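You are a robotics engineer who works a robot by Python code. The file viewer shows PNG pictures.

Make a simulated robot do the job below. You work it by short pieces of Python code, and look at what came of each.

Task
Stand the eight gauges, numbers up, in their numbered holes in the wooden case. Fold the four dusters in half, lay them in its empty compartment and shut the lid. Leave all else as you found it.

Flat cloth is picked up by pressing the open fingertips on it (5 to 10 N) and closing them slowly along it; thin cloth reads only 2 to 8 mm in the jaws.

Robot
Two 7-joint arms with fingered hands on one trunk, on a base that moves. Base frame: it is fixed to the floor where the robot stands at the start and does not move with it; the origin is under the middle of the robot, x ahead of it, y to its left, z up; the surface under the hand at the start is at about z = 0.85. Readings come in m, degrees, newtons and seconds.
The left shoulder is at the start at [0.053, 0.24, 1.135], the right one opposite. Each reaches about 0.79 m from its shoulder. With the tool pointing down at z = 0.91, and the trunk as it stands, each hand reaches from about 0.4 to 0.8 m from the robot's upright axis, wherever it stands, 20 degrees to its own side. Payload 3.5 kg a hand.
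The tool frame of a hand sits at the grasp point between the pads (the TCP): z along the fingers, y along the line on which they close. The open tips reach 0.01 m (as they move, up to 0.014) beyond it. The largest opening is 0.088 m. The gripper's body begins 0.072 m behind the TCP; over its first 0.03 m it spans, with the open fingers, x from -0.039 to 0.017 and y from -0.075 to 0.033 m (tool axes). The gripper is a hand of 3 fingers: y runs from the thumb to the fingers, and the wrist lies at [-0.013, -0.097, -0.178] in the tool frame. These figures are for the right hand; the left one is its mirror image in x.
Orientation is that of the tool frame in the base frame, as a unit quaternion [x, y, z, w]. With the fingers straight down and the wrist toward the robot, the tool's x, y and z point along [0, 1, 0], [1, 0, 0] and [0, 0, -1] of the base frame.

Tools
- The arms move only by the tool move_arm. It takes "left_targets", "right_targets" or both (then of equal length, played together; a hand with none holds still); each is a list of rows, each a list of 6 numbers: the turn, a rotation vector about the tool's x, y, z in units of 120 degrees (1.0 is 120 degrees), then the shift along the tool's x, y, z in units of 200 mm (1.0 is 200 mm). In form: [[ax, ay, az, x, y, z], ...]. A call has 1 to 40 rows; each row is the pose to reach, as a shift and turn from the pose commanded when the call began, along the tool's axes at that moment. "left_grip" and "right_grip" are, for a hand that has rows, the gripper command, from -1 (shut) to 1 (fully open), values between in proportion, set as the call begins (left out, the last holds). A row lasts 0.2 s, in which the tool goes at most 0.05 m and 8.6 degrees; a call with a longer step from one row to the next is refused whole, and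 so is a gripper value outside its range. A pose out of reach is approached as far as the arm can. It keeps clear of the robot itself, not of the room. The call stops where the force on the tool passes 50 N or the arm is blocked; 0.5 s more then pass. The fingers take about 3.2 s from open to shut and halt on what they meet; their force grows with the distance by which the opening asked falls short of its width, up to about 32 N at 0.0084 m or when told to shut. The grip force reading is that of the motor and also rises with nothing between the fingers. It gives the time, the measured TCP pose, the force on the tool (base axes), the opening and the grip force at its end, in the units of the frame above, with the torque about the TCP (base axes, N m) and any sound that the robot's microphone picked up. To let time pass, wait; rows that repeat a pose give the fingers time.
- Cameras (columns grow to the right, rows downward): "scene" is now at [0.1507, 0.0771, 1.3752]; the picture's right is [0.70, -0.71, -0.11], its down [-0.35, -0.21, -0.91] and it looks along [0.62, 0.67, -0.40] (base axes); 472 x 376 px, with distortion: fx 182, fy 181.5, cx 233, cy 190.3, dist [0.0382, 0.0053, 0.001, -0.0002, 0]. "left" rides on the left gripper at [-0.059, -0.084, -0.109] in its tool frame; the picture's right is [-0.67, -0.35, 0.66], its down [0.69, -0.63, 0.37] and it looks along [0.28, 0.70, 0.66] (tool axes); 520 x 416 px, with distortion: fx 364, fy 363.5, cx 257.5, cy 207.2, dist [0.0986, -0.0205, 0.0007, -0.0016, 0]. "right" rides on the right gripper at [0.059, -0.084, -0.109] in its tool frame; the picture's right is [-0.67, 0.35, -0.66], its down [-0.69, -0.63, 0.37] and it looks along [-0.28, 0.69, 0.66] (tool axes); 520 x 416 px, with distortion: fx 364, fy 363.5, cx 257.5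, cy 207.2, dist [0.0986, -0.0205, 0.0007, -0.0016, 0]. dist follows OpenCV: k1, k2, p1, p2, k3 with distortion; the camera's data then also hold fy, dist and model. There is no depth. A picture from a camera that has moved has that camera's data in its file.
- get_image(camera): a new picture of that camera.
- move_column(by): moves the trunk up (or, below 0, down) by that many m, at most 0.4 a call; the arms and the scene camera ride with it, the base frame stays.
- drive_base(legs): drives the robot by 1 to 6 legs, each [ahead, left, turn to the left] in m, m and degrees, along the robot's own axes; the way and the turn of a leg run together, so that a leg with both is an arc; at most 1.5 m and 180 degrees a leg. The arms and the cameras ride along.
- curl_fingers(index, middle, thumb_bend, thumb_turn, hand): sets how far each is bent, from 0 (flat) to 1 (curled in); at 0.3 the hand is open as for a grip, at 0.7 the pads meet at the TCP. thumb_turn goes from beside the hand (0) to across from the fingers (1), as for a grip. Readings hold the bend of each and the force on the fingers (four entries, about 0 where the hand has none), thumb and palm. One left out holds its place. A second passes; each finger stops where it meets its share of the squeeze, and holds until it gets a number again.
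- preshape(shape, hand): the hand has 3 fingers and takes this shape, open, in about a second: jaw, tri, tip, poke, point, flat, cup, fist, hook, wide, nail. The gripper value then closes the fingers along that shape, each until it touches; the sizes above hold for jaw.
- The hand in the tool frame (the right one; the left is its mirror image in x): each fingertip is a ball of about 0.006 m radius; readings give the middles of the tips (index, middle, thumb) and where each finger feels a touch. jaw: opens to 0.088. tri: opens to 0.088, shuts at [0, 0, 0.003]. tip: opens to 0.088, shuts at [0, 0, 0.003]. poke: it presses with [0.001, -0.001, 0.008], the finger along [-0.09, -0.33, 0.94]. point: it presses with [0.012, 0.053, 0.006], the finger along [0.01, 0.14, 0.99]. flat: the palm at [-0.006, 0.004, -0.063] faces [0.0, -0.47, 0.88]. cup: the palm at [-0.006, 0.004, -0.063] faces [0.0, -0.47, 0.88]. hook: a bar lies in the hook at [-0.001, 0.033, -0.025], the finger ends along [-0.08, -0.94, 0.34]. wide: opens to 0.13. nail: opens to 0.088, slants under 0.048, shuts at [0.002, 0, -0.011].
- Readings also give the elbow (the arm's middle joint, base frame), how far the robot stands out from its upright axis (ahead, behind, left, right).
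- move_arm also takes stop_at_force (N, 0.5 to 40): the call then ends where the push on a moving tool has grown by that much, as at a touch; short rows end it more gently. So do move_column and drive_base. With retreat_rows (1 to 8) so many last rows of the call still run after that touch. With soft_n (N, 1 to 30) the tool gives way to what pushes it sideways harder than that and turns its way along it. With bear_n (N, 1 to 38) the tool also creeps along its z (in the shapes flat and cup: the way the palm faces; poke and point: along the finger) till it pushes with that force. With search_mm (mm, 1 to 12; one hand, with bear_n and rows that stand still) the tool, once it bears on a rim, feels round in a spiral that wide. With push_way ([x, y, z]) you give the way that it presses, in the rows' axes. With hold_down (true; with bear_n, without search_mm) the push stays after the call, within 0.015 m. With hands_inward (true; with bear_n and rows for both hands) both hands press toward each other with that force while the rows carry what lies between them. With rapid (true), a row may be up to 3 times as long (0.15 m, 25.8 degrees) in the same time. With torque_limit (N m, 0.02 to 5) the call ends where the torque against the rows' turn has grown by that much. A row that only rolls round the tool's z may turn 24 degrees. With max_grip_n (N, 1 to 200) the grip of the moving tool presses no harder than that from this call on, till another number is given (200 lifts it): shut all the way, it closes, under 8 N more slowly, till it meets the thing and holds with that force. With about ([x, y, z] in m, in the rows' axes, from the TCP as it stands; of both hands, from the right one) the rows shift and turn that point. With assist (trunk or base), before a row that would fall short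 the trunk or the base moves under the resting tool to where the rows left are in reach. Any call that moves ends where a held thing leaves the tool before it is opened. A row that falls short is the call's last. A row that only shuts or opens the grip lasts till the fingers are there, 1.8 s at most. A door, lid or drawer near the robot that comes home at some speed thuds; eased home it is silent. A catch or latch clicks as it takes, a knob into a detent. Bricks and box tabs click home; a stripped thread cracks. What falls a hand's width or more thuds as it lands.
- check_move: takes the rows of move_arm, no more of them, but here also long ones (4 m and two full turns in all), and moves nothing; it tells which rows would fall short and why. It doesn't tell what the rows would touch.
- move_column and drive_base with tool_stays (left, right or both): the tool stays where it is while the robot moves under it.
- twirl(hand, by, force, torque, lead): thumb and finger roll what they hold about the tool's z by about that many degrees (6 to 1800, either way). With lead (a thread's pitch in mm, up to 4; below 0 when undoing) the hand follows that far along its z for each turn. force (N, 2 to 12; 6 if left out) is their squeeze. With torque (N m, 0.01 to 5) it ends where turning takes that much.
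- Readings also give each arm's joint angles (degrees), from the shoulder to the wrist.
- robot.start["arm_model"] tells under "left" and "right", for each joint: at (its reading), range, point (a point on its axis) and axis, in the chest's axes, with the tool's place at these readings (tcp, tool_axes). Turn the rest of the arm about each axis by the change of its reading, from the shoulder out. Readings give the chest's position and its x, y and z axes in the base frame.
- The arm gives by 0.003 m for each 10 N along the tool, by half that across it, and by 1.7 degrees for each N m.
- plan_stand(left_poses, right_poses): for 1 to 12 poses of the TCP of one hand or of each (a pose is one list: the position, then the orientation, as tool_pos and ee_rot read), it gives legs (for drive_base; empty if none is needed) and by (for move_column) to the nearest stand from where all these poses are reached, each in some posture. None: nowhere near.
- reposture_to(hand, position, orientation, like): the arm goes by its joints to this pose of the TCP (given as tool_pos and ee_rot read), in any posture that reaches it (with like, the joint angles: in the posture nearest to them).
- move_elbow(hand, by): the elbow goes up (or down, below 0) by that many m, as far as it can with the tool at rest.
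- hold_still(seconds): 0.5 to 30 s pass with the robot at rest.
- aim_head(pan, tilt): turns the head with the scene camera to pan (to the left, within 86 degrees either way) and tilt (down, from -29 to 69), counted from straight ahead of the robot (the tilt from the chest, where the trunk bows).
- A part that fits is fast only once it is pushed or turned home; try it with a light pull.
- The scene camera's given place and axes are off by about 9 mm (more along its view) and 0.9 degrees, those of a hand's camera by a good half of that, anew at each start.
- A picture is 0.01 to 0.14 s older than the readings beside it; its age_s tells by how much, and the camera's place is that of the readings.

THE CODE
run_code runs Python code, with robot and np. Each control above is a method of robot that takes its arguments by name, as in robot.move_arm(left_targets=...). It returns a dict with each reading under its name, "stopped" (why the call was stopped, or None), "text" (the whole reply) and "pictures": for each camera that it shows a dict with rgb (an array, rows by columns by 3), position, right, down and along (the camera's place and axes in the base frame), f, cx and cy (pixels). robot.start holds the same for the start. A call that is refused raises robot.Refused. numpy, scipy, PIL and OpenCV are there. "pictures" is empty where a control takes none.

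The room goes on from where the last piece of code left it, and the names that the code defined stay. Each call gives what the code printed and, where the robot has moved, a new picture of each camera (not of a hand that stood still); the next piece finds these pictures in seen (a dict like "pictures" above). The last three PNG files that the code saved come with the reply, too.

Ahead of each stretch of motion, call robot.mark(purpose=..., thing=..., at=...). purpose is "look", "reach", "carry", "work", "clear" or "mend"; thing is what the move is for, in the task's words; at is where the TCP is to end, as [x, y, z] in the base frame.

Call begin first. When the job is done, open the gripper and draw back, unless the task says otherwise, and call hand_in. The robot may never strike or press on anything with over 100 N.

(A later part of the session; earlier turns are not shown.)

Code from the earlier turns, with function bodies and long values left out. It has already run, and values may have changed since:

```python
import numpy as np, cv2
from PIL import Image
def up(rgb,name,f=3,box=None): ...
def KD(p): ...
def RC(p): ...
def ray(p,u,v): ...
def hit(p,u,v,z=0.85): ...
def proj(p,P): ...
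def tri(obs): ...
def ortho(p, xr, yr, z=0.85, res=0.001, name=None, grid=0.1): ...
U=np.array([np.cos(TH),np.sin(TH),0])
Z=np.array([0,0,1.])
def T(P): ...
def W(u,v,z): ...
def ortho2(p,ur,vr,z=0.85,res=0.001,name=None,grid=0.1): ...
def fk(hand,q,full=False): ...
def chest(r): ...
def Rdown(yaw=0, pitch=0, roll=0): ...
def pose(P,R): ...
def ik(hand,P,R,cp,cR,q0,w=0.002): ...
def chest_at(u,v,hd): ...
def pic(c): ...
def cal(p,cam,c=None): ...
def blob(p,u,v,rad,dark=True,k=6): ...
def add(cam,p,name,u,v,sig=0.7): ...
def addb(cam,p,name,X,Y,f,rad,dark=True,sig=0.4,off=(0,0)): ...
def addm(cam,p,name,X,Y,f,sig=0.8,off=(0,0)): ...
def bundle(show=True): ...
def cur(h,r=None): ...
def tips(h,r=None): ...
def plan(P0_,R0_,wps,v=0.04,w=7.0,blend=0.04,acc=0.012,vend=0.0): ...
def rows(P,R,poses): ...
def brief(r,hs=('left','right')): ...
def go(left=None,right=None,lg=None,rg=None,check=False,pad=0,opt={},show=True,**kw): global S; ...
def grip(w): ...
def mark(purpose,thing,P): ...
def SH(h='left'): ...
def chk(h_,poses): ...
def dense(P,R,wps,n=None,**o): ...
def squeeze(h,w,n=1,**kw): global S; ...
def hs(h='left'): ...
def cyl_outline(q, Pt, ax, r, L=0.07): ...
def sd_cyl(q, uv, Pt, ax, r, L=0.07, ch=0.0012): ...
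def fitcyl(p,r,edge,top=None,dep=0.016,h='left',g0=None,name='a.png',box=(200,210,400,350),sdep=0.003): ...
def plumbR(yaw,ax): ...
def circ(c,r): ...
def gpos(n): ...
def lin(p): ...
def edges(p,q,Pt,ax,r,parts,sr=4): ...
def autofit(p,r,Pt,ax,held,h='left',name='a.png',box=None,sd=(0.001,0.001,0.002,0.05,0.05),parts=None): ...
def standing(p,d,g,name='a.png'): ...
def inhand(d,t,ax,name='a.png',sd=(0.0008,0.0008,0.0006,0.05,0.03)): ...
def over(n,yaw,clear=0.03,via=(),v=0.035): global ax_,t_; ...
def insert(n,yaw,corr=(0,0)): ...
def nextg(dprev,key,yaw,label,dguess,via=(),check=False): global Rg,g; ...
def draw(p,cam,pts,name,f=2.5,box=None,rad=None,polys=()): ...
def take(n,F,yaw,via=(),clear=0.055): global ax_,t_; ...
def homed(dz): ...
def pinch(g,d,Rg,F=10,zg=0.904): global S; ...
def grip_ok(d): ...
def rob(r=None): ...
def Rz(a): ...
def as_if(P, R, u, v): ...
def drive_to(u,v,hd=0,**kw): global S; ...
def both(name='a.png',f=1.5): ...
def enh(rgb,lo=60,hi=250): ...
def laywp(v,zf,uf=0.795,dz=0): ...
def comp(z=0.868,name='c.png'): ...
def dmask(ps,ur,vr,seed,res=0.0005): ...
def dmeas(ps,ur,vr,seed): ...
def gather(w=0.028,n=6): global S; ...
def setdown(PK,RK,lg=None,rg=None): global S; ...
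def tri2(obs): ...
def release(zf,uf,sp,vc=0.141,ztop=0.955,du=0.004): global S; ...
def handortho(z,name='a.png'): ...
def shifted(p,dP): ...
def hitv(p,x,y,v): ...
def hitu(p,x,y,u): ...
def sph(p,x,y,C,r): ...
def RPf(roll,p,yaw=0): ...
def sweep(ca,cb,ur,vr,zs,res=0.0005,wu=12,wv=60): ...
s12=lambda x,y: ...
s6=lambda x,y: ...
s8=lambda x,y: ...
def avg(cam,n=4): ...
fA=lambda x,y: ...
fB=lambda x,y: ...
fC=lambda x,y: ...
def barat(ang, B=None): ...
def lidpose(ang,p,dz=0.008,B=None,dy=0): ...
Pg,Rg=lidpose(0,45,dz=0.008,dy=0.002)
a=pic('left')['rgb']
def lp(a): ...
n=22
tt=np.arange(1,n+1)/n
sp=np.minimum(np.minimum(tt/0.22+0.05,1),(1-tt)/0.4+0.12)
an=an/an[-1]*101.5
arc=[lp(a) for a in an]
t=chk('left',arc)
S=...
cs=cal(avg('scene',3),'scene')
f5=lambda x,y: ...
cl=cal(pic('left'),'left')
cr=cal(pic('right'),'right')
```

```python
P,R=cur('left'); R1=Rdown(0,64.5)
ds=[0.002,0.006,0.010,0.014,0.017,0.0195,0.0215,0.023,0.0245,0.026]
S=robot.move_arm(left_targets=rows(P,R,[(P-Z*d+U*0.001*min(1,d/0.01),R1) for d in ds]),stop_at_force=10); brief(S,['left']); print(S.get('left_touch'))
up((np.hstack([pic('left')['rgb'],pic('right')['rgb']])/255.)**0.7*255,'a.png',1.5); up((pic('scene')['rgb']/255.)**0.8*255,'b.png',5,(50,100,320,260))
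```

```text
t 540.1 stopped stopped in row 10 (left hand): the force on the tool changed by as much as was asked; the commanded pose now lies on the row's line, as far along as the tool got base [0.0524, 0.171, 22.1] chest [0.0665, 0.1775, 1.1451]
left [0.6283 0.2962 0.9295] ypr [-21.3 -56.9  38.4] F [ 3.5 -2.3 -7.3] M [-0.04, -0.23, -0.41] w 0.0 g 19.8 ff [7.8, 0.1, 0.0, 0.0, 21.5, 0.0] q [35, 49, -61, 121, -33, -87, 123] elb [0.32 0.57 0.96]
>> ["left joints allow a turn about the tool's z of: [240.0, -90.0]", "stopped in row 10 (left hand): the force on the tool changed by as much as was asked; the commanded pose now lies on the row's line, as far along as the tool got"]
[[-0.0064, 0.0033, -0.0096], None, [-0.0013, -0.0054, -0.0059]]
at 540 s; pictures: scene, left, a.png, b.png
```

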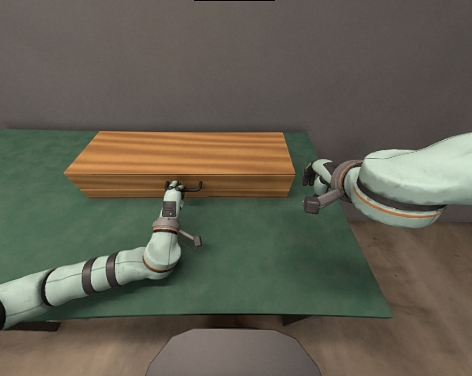

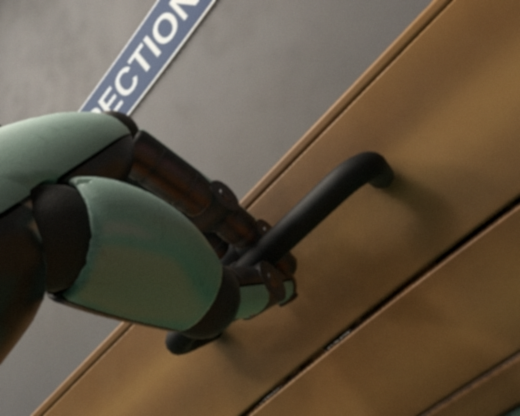

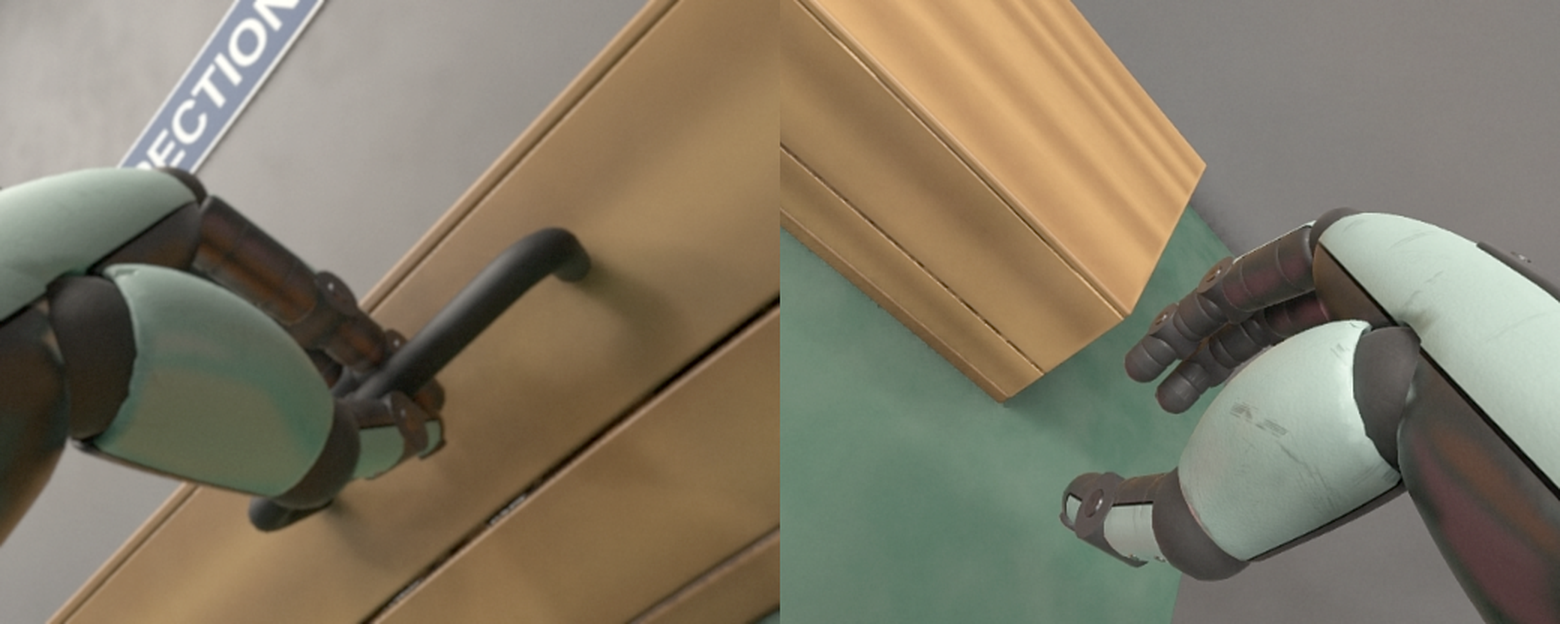

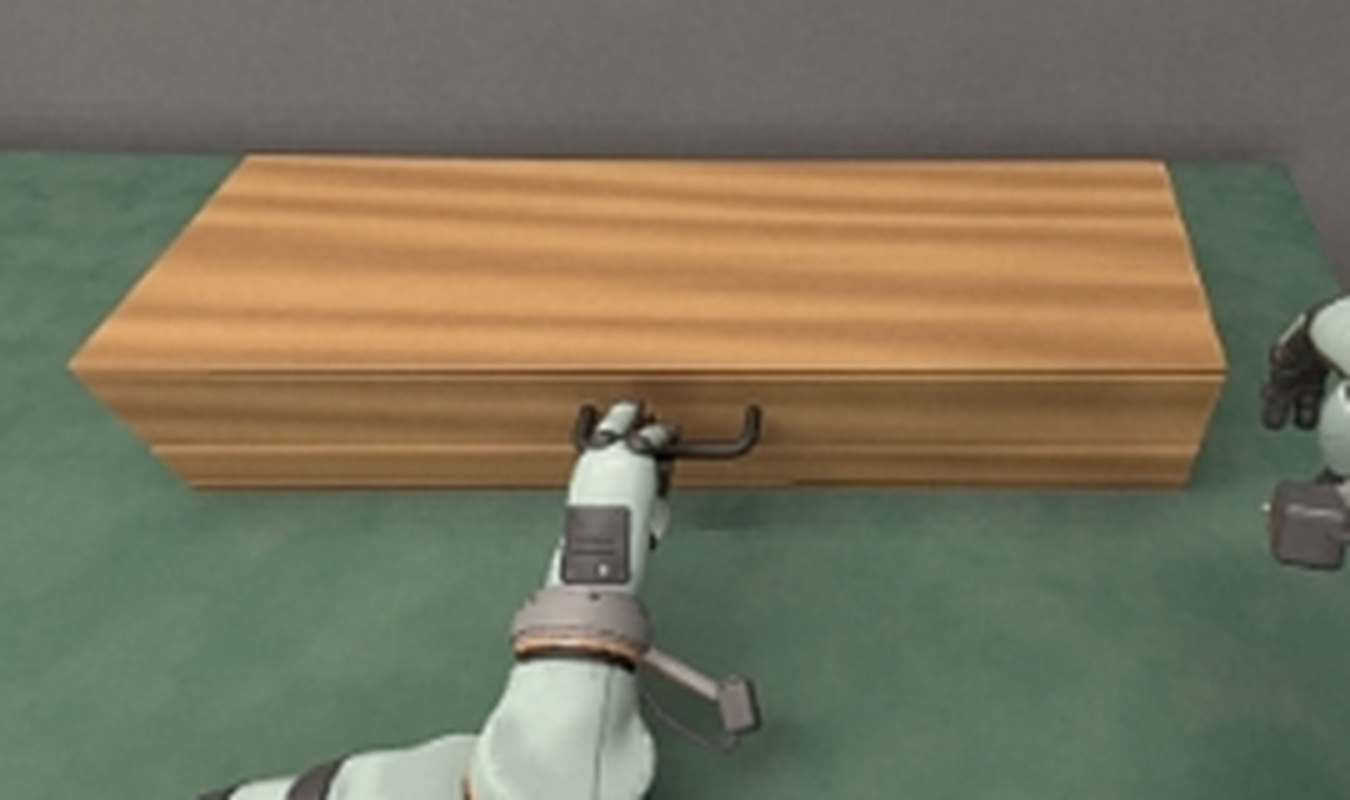

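```python
P,R=cur('left')
S=robot.move_arm(left_targets=rows(P,R,[(P-Z*d+U*0.001,R) for d in(0.0015,0.003,0.0042,0.005)])); brief(S,['left']); print(S.get('left_touch'))
up((np.hstack([pic('left')['rgb'],pic('right')['rgb']])/255.)**0.7*255,'a.png',1.5)
```

```text
t 541.0 stopped None base [0.0524, 0.171, 22.1] chest [0.0654, 0.1771, 1.1453]
left [0.6284 0.2961 0.9276] ypr [-21.5 -57.1  38.6] F [ 2.  -1.4  0.1] M [0.02, -0.11, -0.3] w 0.0 g 20.1 ff [10.4, 0.1, 0.0, 0.1, 18.2, 0.0] q [34, 49, -61, 120, -34, -87, 123] elb [0.31 0.57 0.96]
>> ["left joints allow a turn about the tool's z of: [240.0, -90.0]"]
[[-0.0063, 0.0028, -0.0102], None, [-0.0014, -0.0049, -0.0048]]
at 541 s; pictures: scene, a.png
```

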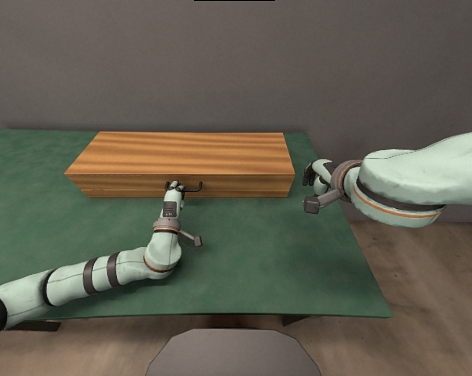

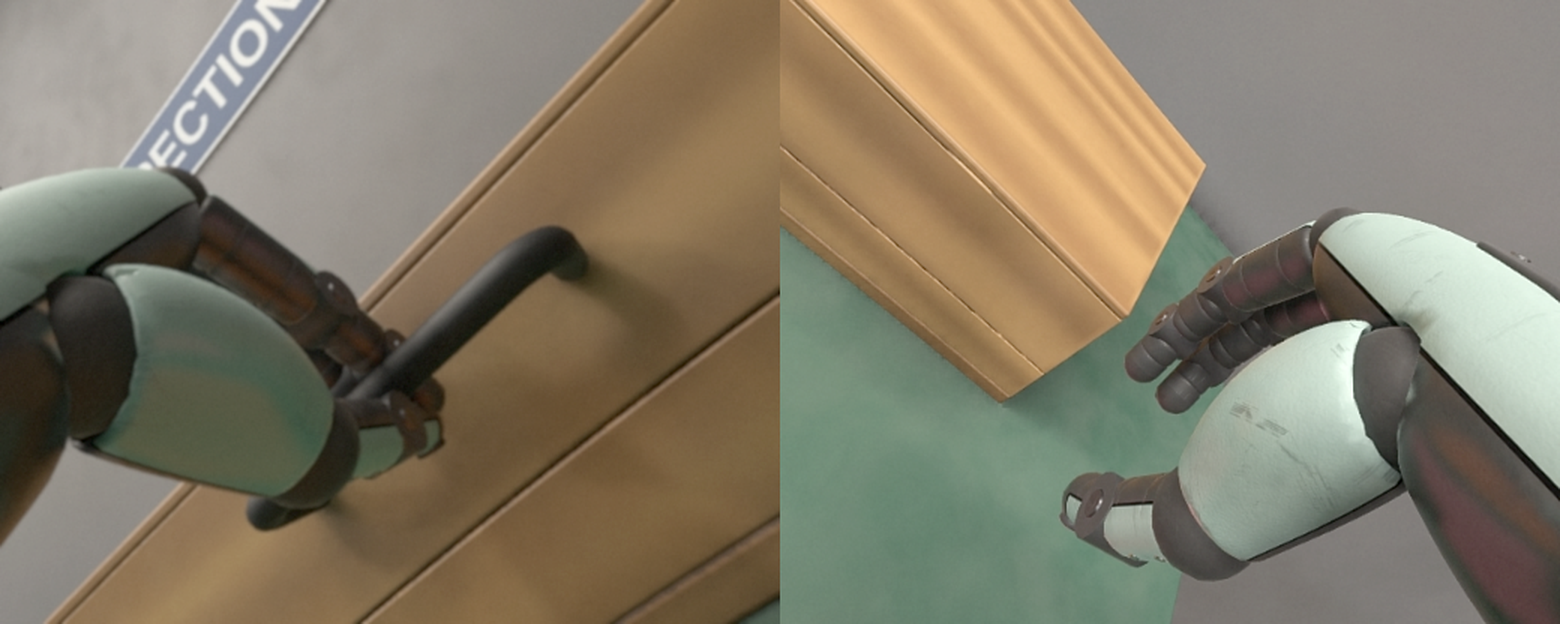

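```python
P,R=cur('left'); Pe=W(0.55,0.31,1.02)
wl=[(P-R[:,2]*0.045,R,0.012),(Pe,Rdown(0,48),0.025)]
t=chk('left',plan(P,R,wl)[1](10)); print(t)
mark('clear','lid',Pe)
S=robot.move_arm(left_targets=rows(P,R,[(P-R[:,2]*d,R) for d in(0,0,0.001,0.002,0.003,0.004)]),left_grip=grip(0.032)); brief(S,['left'])
if t.startswith('every') and S['left_width']>0.02:
    go(left=wl,opt=dict(v=0.025,acc=0.006,blend=0.02))
psZ=avg('scene',3); up((psZ['rgb']/255.)**0.85*255,'b.png',2.5); both('a.png',1.4)
```

```text
left hand would fall short: row 8, 9, 10 (row 8: joint 4 at its end (1 is at the shoulder); short by 0.008 m and 2.0 degrees; the last pose is in reach with the trunk moved by 0.05 m; with assist the robot looks for a place from which the rows are in reach)
t 545.2 stopped None base [0.0524, 0.171, 22.1] chest [0.065, 0.1775, 1.1452]
left [0.6262 0.2973 0.9245] ypr [-21.2 -56.4  38.3] F [ 0.8  0.4 -1.8] M [0.13, -0.07, -0.39] w 0.0302 g 0.1 ff [0.1, 0.0, 0.0, 0.1, 0.1, 0.0] q [34, 49, -61, 121, -34, -86, 123] elb [0.31 0.57 0.96]
>> ["left joints allow a turn about the tool's z of: [240.0, -90.0]"]
at 545 s; pictures: scene, left, b.png, a.png
```

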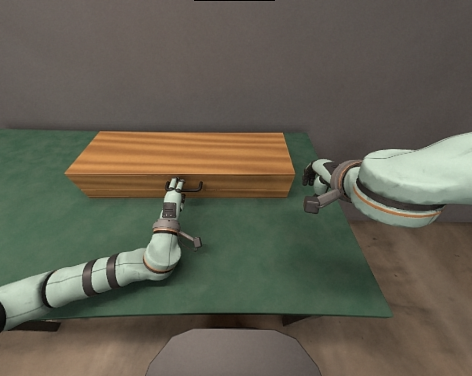

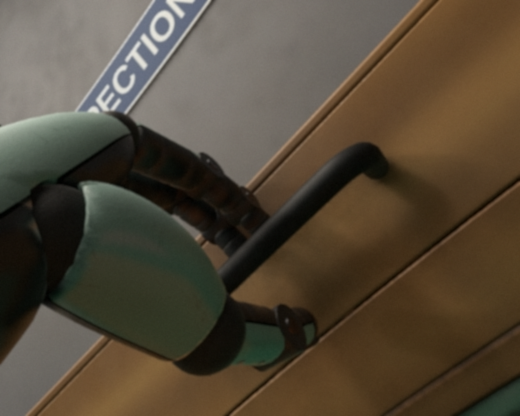

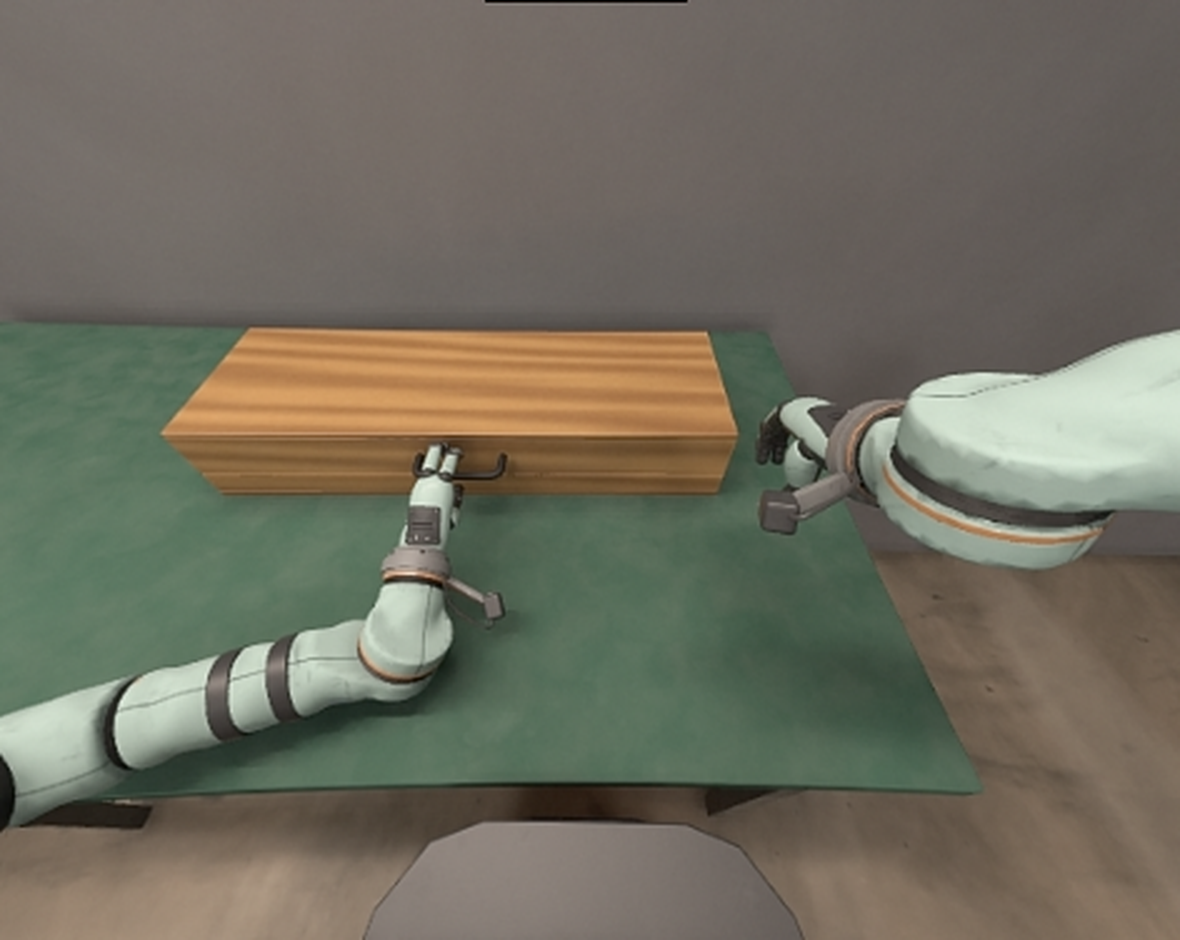

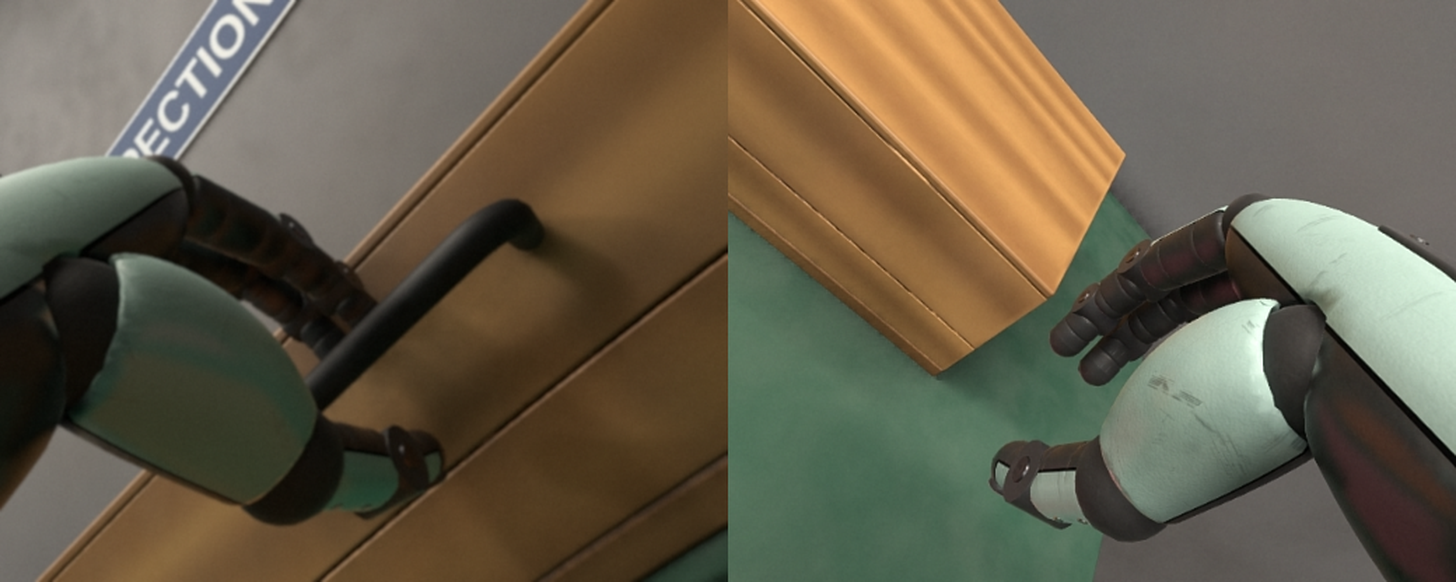

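```python
P,R=cur('left'); done=False
for Pe,p in((W(0.53,0.30,0.99),25),(W(0.535,0.30,0.98),30),(W(0.54,0.28,0.97),35),(W(0.55,0.28,0.96),45)):
    wl=[(P-R[:,2]*0.04+R[:,1]*0.004,R,0.012),(Pe,Rdown(0,p),0.025)]
    t=chk('left',plan(P,R,wl)[1](12)); print(p,t[:100])
    if t.startswith('every'):
        mark('clear','lid',Pe)
        go(left=wl,right=[(cur('right')[0]+Z*0.002,None)],lg=grip(0.06),rg=grip(0.06),opt=dict(v=0.025,acc=0.006,blend=0.015)); done=True; break
psZ=avg('scene',3); up((psZ['rgb']/255.)**0.85*255,'b.png',2.5); both('a.png',1.4)
```

```text
25 left hand would fall short: row 8, 9, 10, 11, 12 (row 8: joint 4 at its end (1 is at the shoulder); 
30 left hand would fall short: row 9, 10, 11, 12 (row 9: joint 4 at its end (1 is at the shoulder); sho
35 left hand would fall short: row 10, 11, 12 (row 10: joint 4 at its end (1 is at the shoulder); short
45 every row is in reach
t 547.8 stopped None base [0.0524, 0.171, 22.1] chest [0.0651, 0.1775, 1.1443]
left [0.5507 0.2797 0.9593] ypr [ -8.1 -41.   20.8] F [-0.1  0.8 -2.4] M [0.0, -0.22, -0.29] w 0.0619 g 0.1 ff [0.0, 0.0, 0.0, 0.1, 0.1, 0.1] q [19, 35, -40, 144, -6, -92, 83] elb [0.25 0.53 0.89]
right [ 0.5393 -0.0281  1.0295] ypr [ 0.2 -8.7  3.7] F [ 1.8  0.8 -1.4] M [-0.23, -0.12, -0.19] w 0.0593 g 0.0 ff [0.0, 0.1, 0.0, 0.1, 0.0, 0.0] q [142, 71, -129, 144, -148, 69, -85] elb [ 0.34 -0.27  1.36]
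>> ["left joints allow a turn about the tool's z of: [0.0, -50.0]", "right joints allow a turn about the tool's z of: [300.0, -50.0]"]
at 548 s; pictures: scene, right, left, b.png, a.png
```

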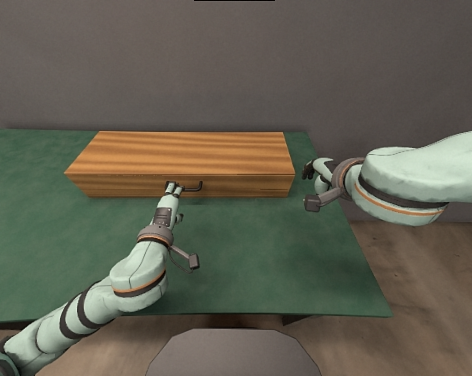

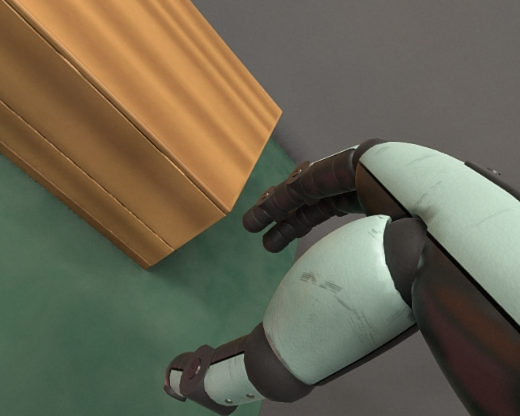

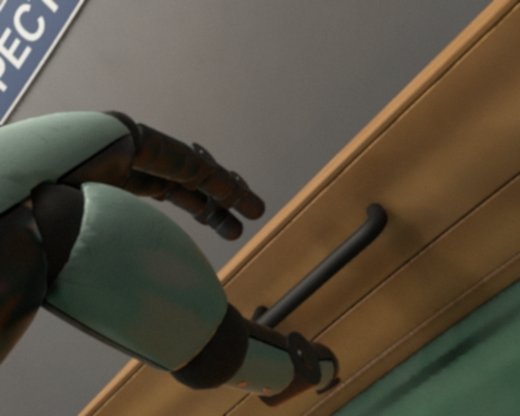

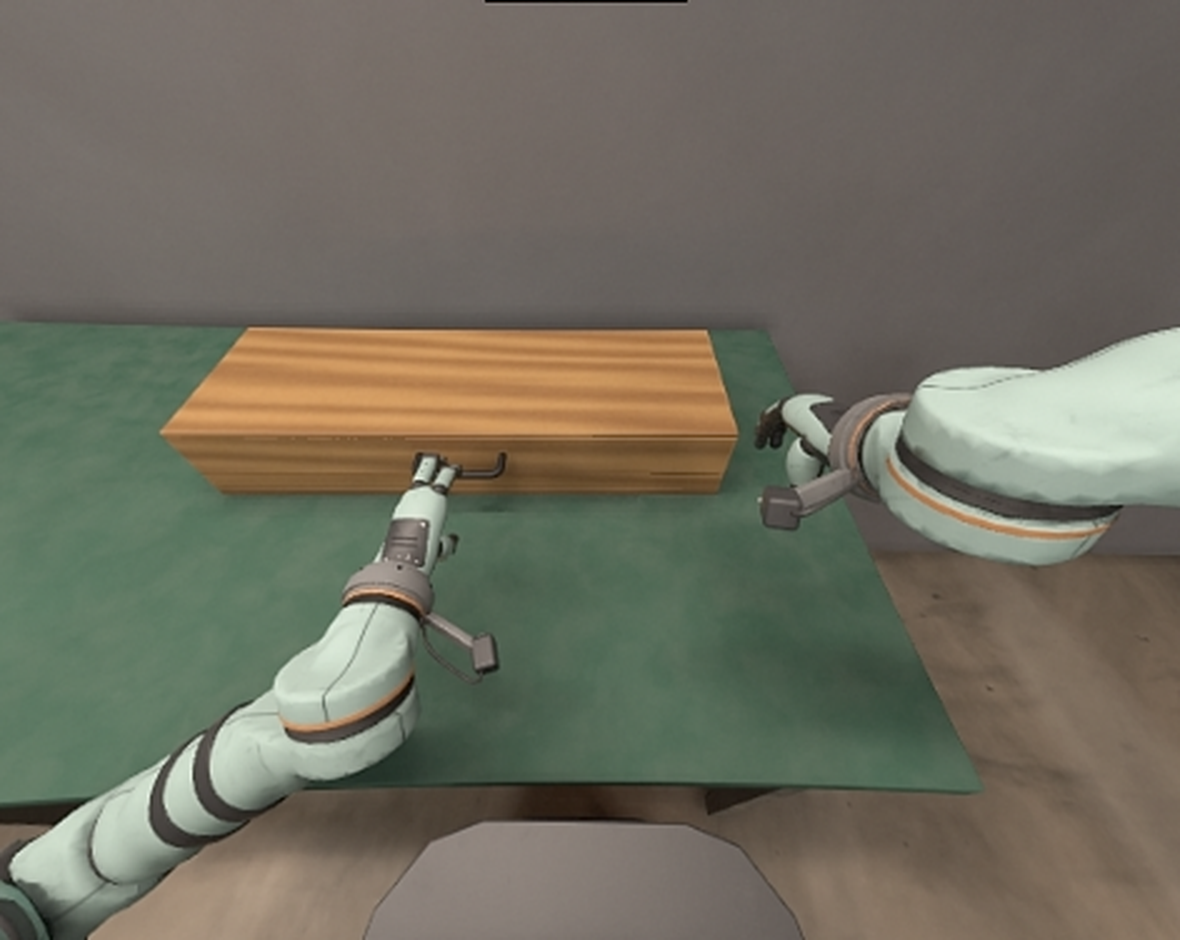

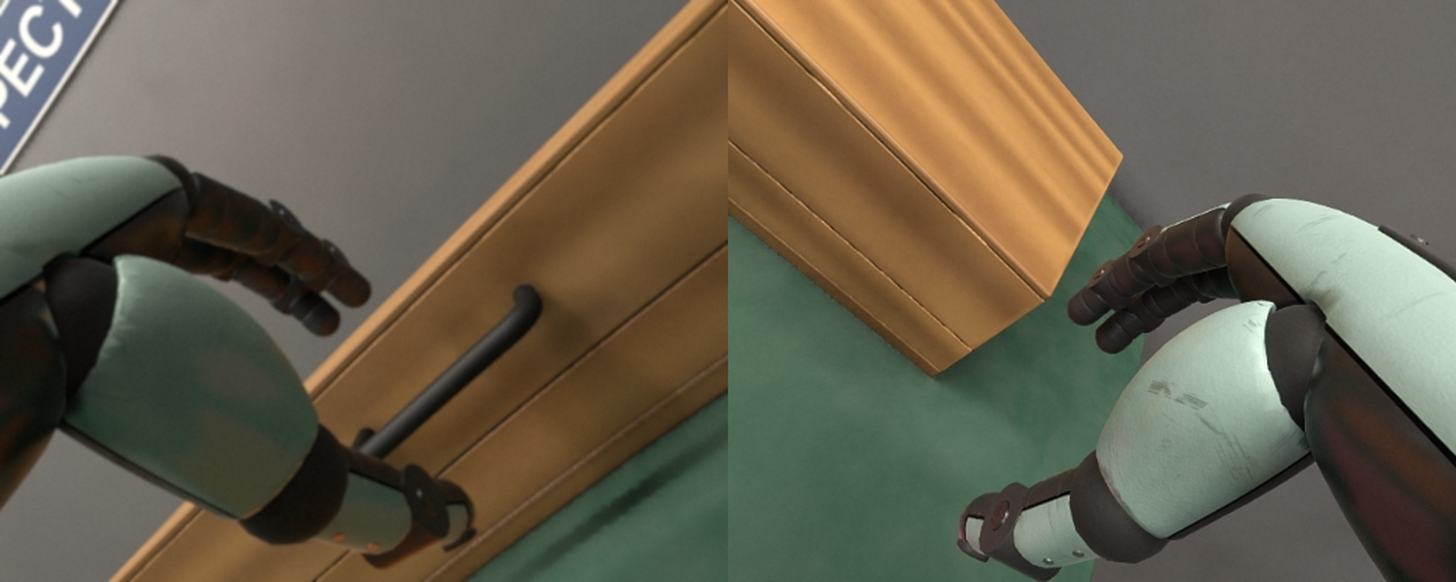

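```python
mark('clear','wooden case',cur('left')[0]-U*0.10)
S=robot.drive_base(legs=[[-0.10,0,0]]); brief(S)
psZ=avg('scene',3); up((psZ['rgb']/255.)**0.85*255,'b.png',2.5)
cs=cal(psZ,'scene'); im=np.ascontiguousarray(cv2.resize(psZ['rgb'].astype(np.uint8),None,fx=4,fy=4,interpolation=cv2.INTER_CUBIC))
for X in (W(0.648,-0.034,0.85),W(0.648,0.622,0.85),W(0.648,-0.034,0.896),W(0.648,0.622,0.896)):
    x,y=proj(cs,X)[0]; cv2.circle(im,(int(4*x+1.5),int(4*y+1.5)),4,(255,0,0),-1)
Image.fromarray(im[380:860,200:1300]).save('a.png')
```

```text
t 549.6 stopped None base [-0.0432, 0.1302, 22.0] chest [-0.0278, 0.1394, 1.1444]
left [0.4513 0.2788 0.9591] ypr [ -8.3 -41.1  20.8] F [-0.4  0.4 -2.3] M [0.15, -0.39, 0.11] w 0.0619 g 0.0 ff [0.0, 0.0, 0.1, 0.0, 0.1, 0.0] q [19, 35, -40, 144, -7, -92, 83] elb [0.15 0.53 0.89]
right [ 0.4391 -0.0291  1.0292] ypr [-0.1 -8.7  3.7] F [ 0.7  0.9 -0.4] M [-0.18, 0.12, -0.29] w 0.0595 g 0.0 ff [0.0, 0.0, 0.0, 0.1, 0.1, 0.0] q [142, 71, -129, 144, -148, 69, -85] elb [ 0.24 -0.27  1.36]
at 550 s; pictures: scene, right, left, b.png, a.png
```

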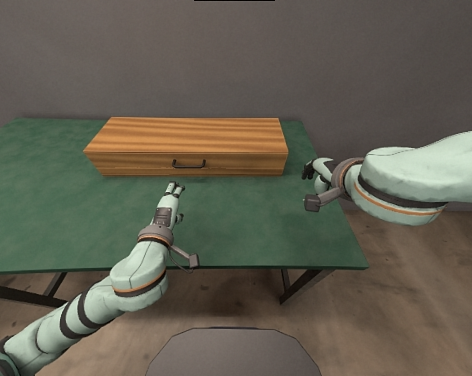

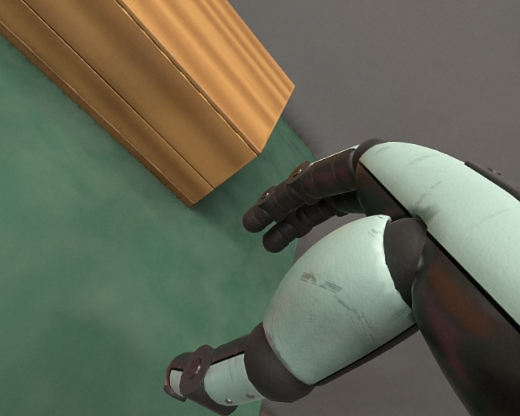

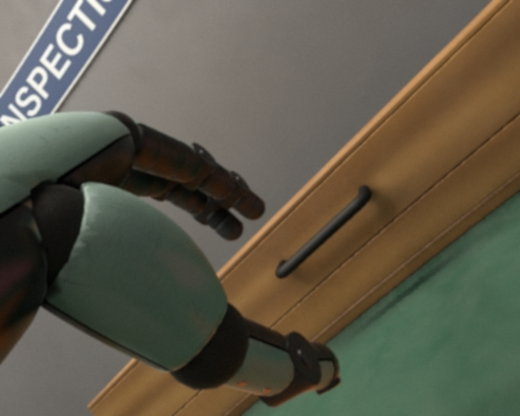

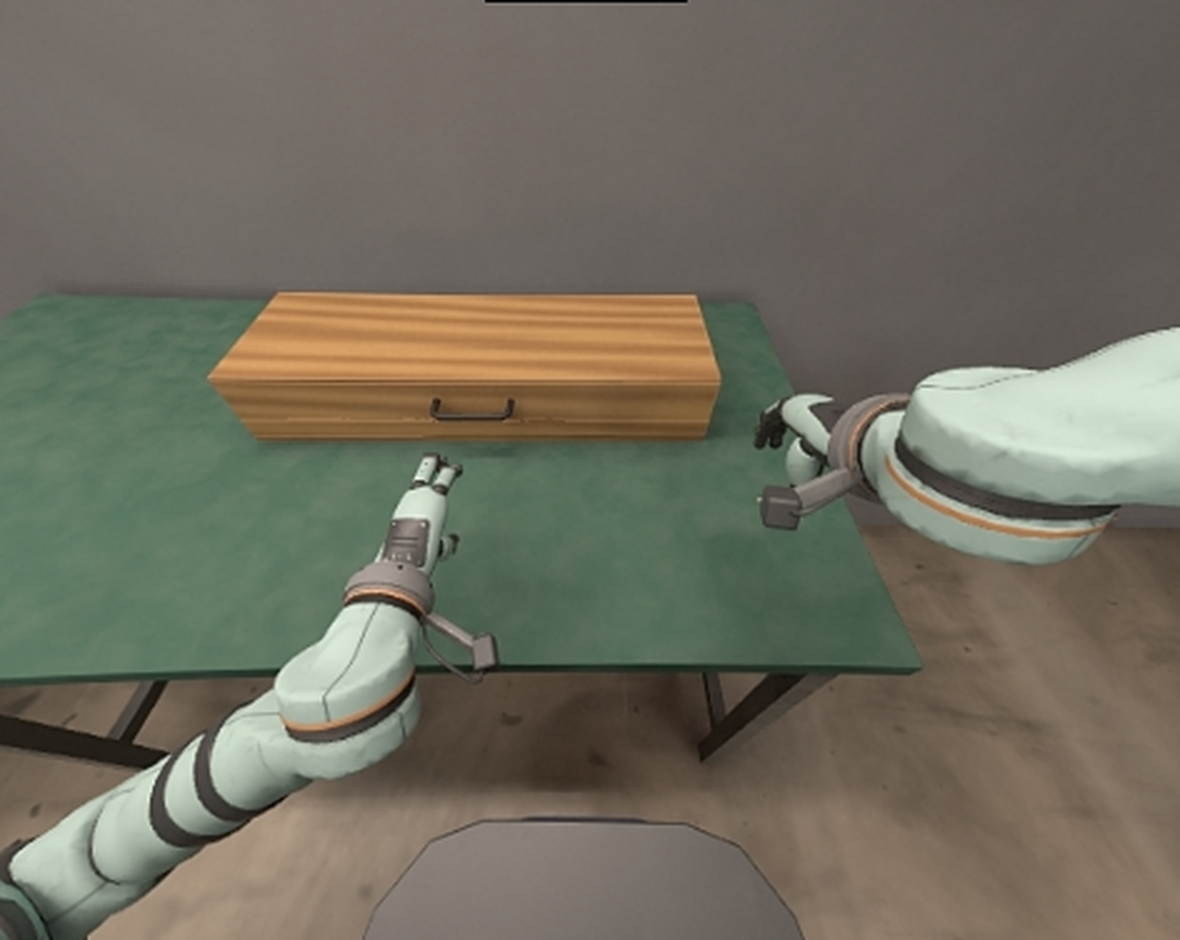

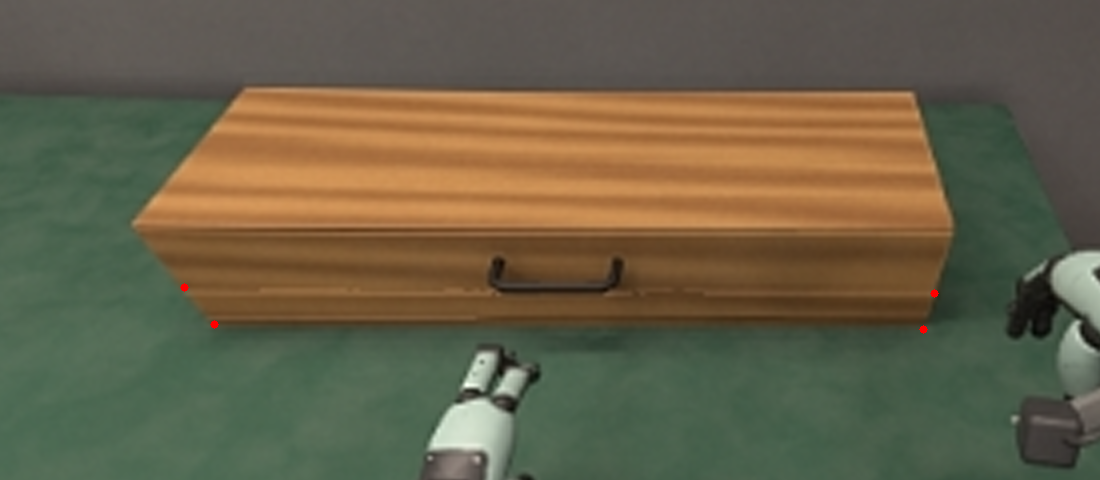

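Request:
hand_in()

```text
Handed in.
```

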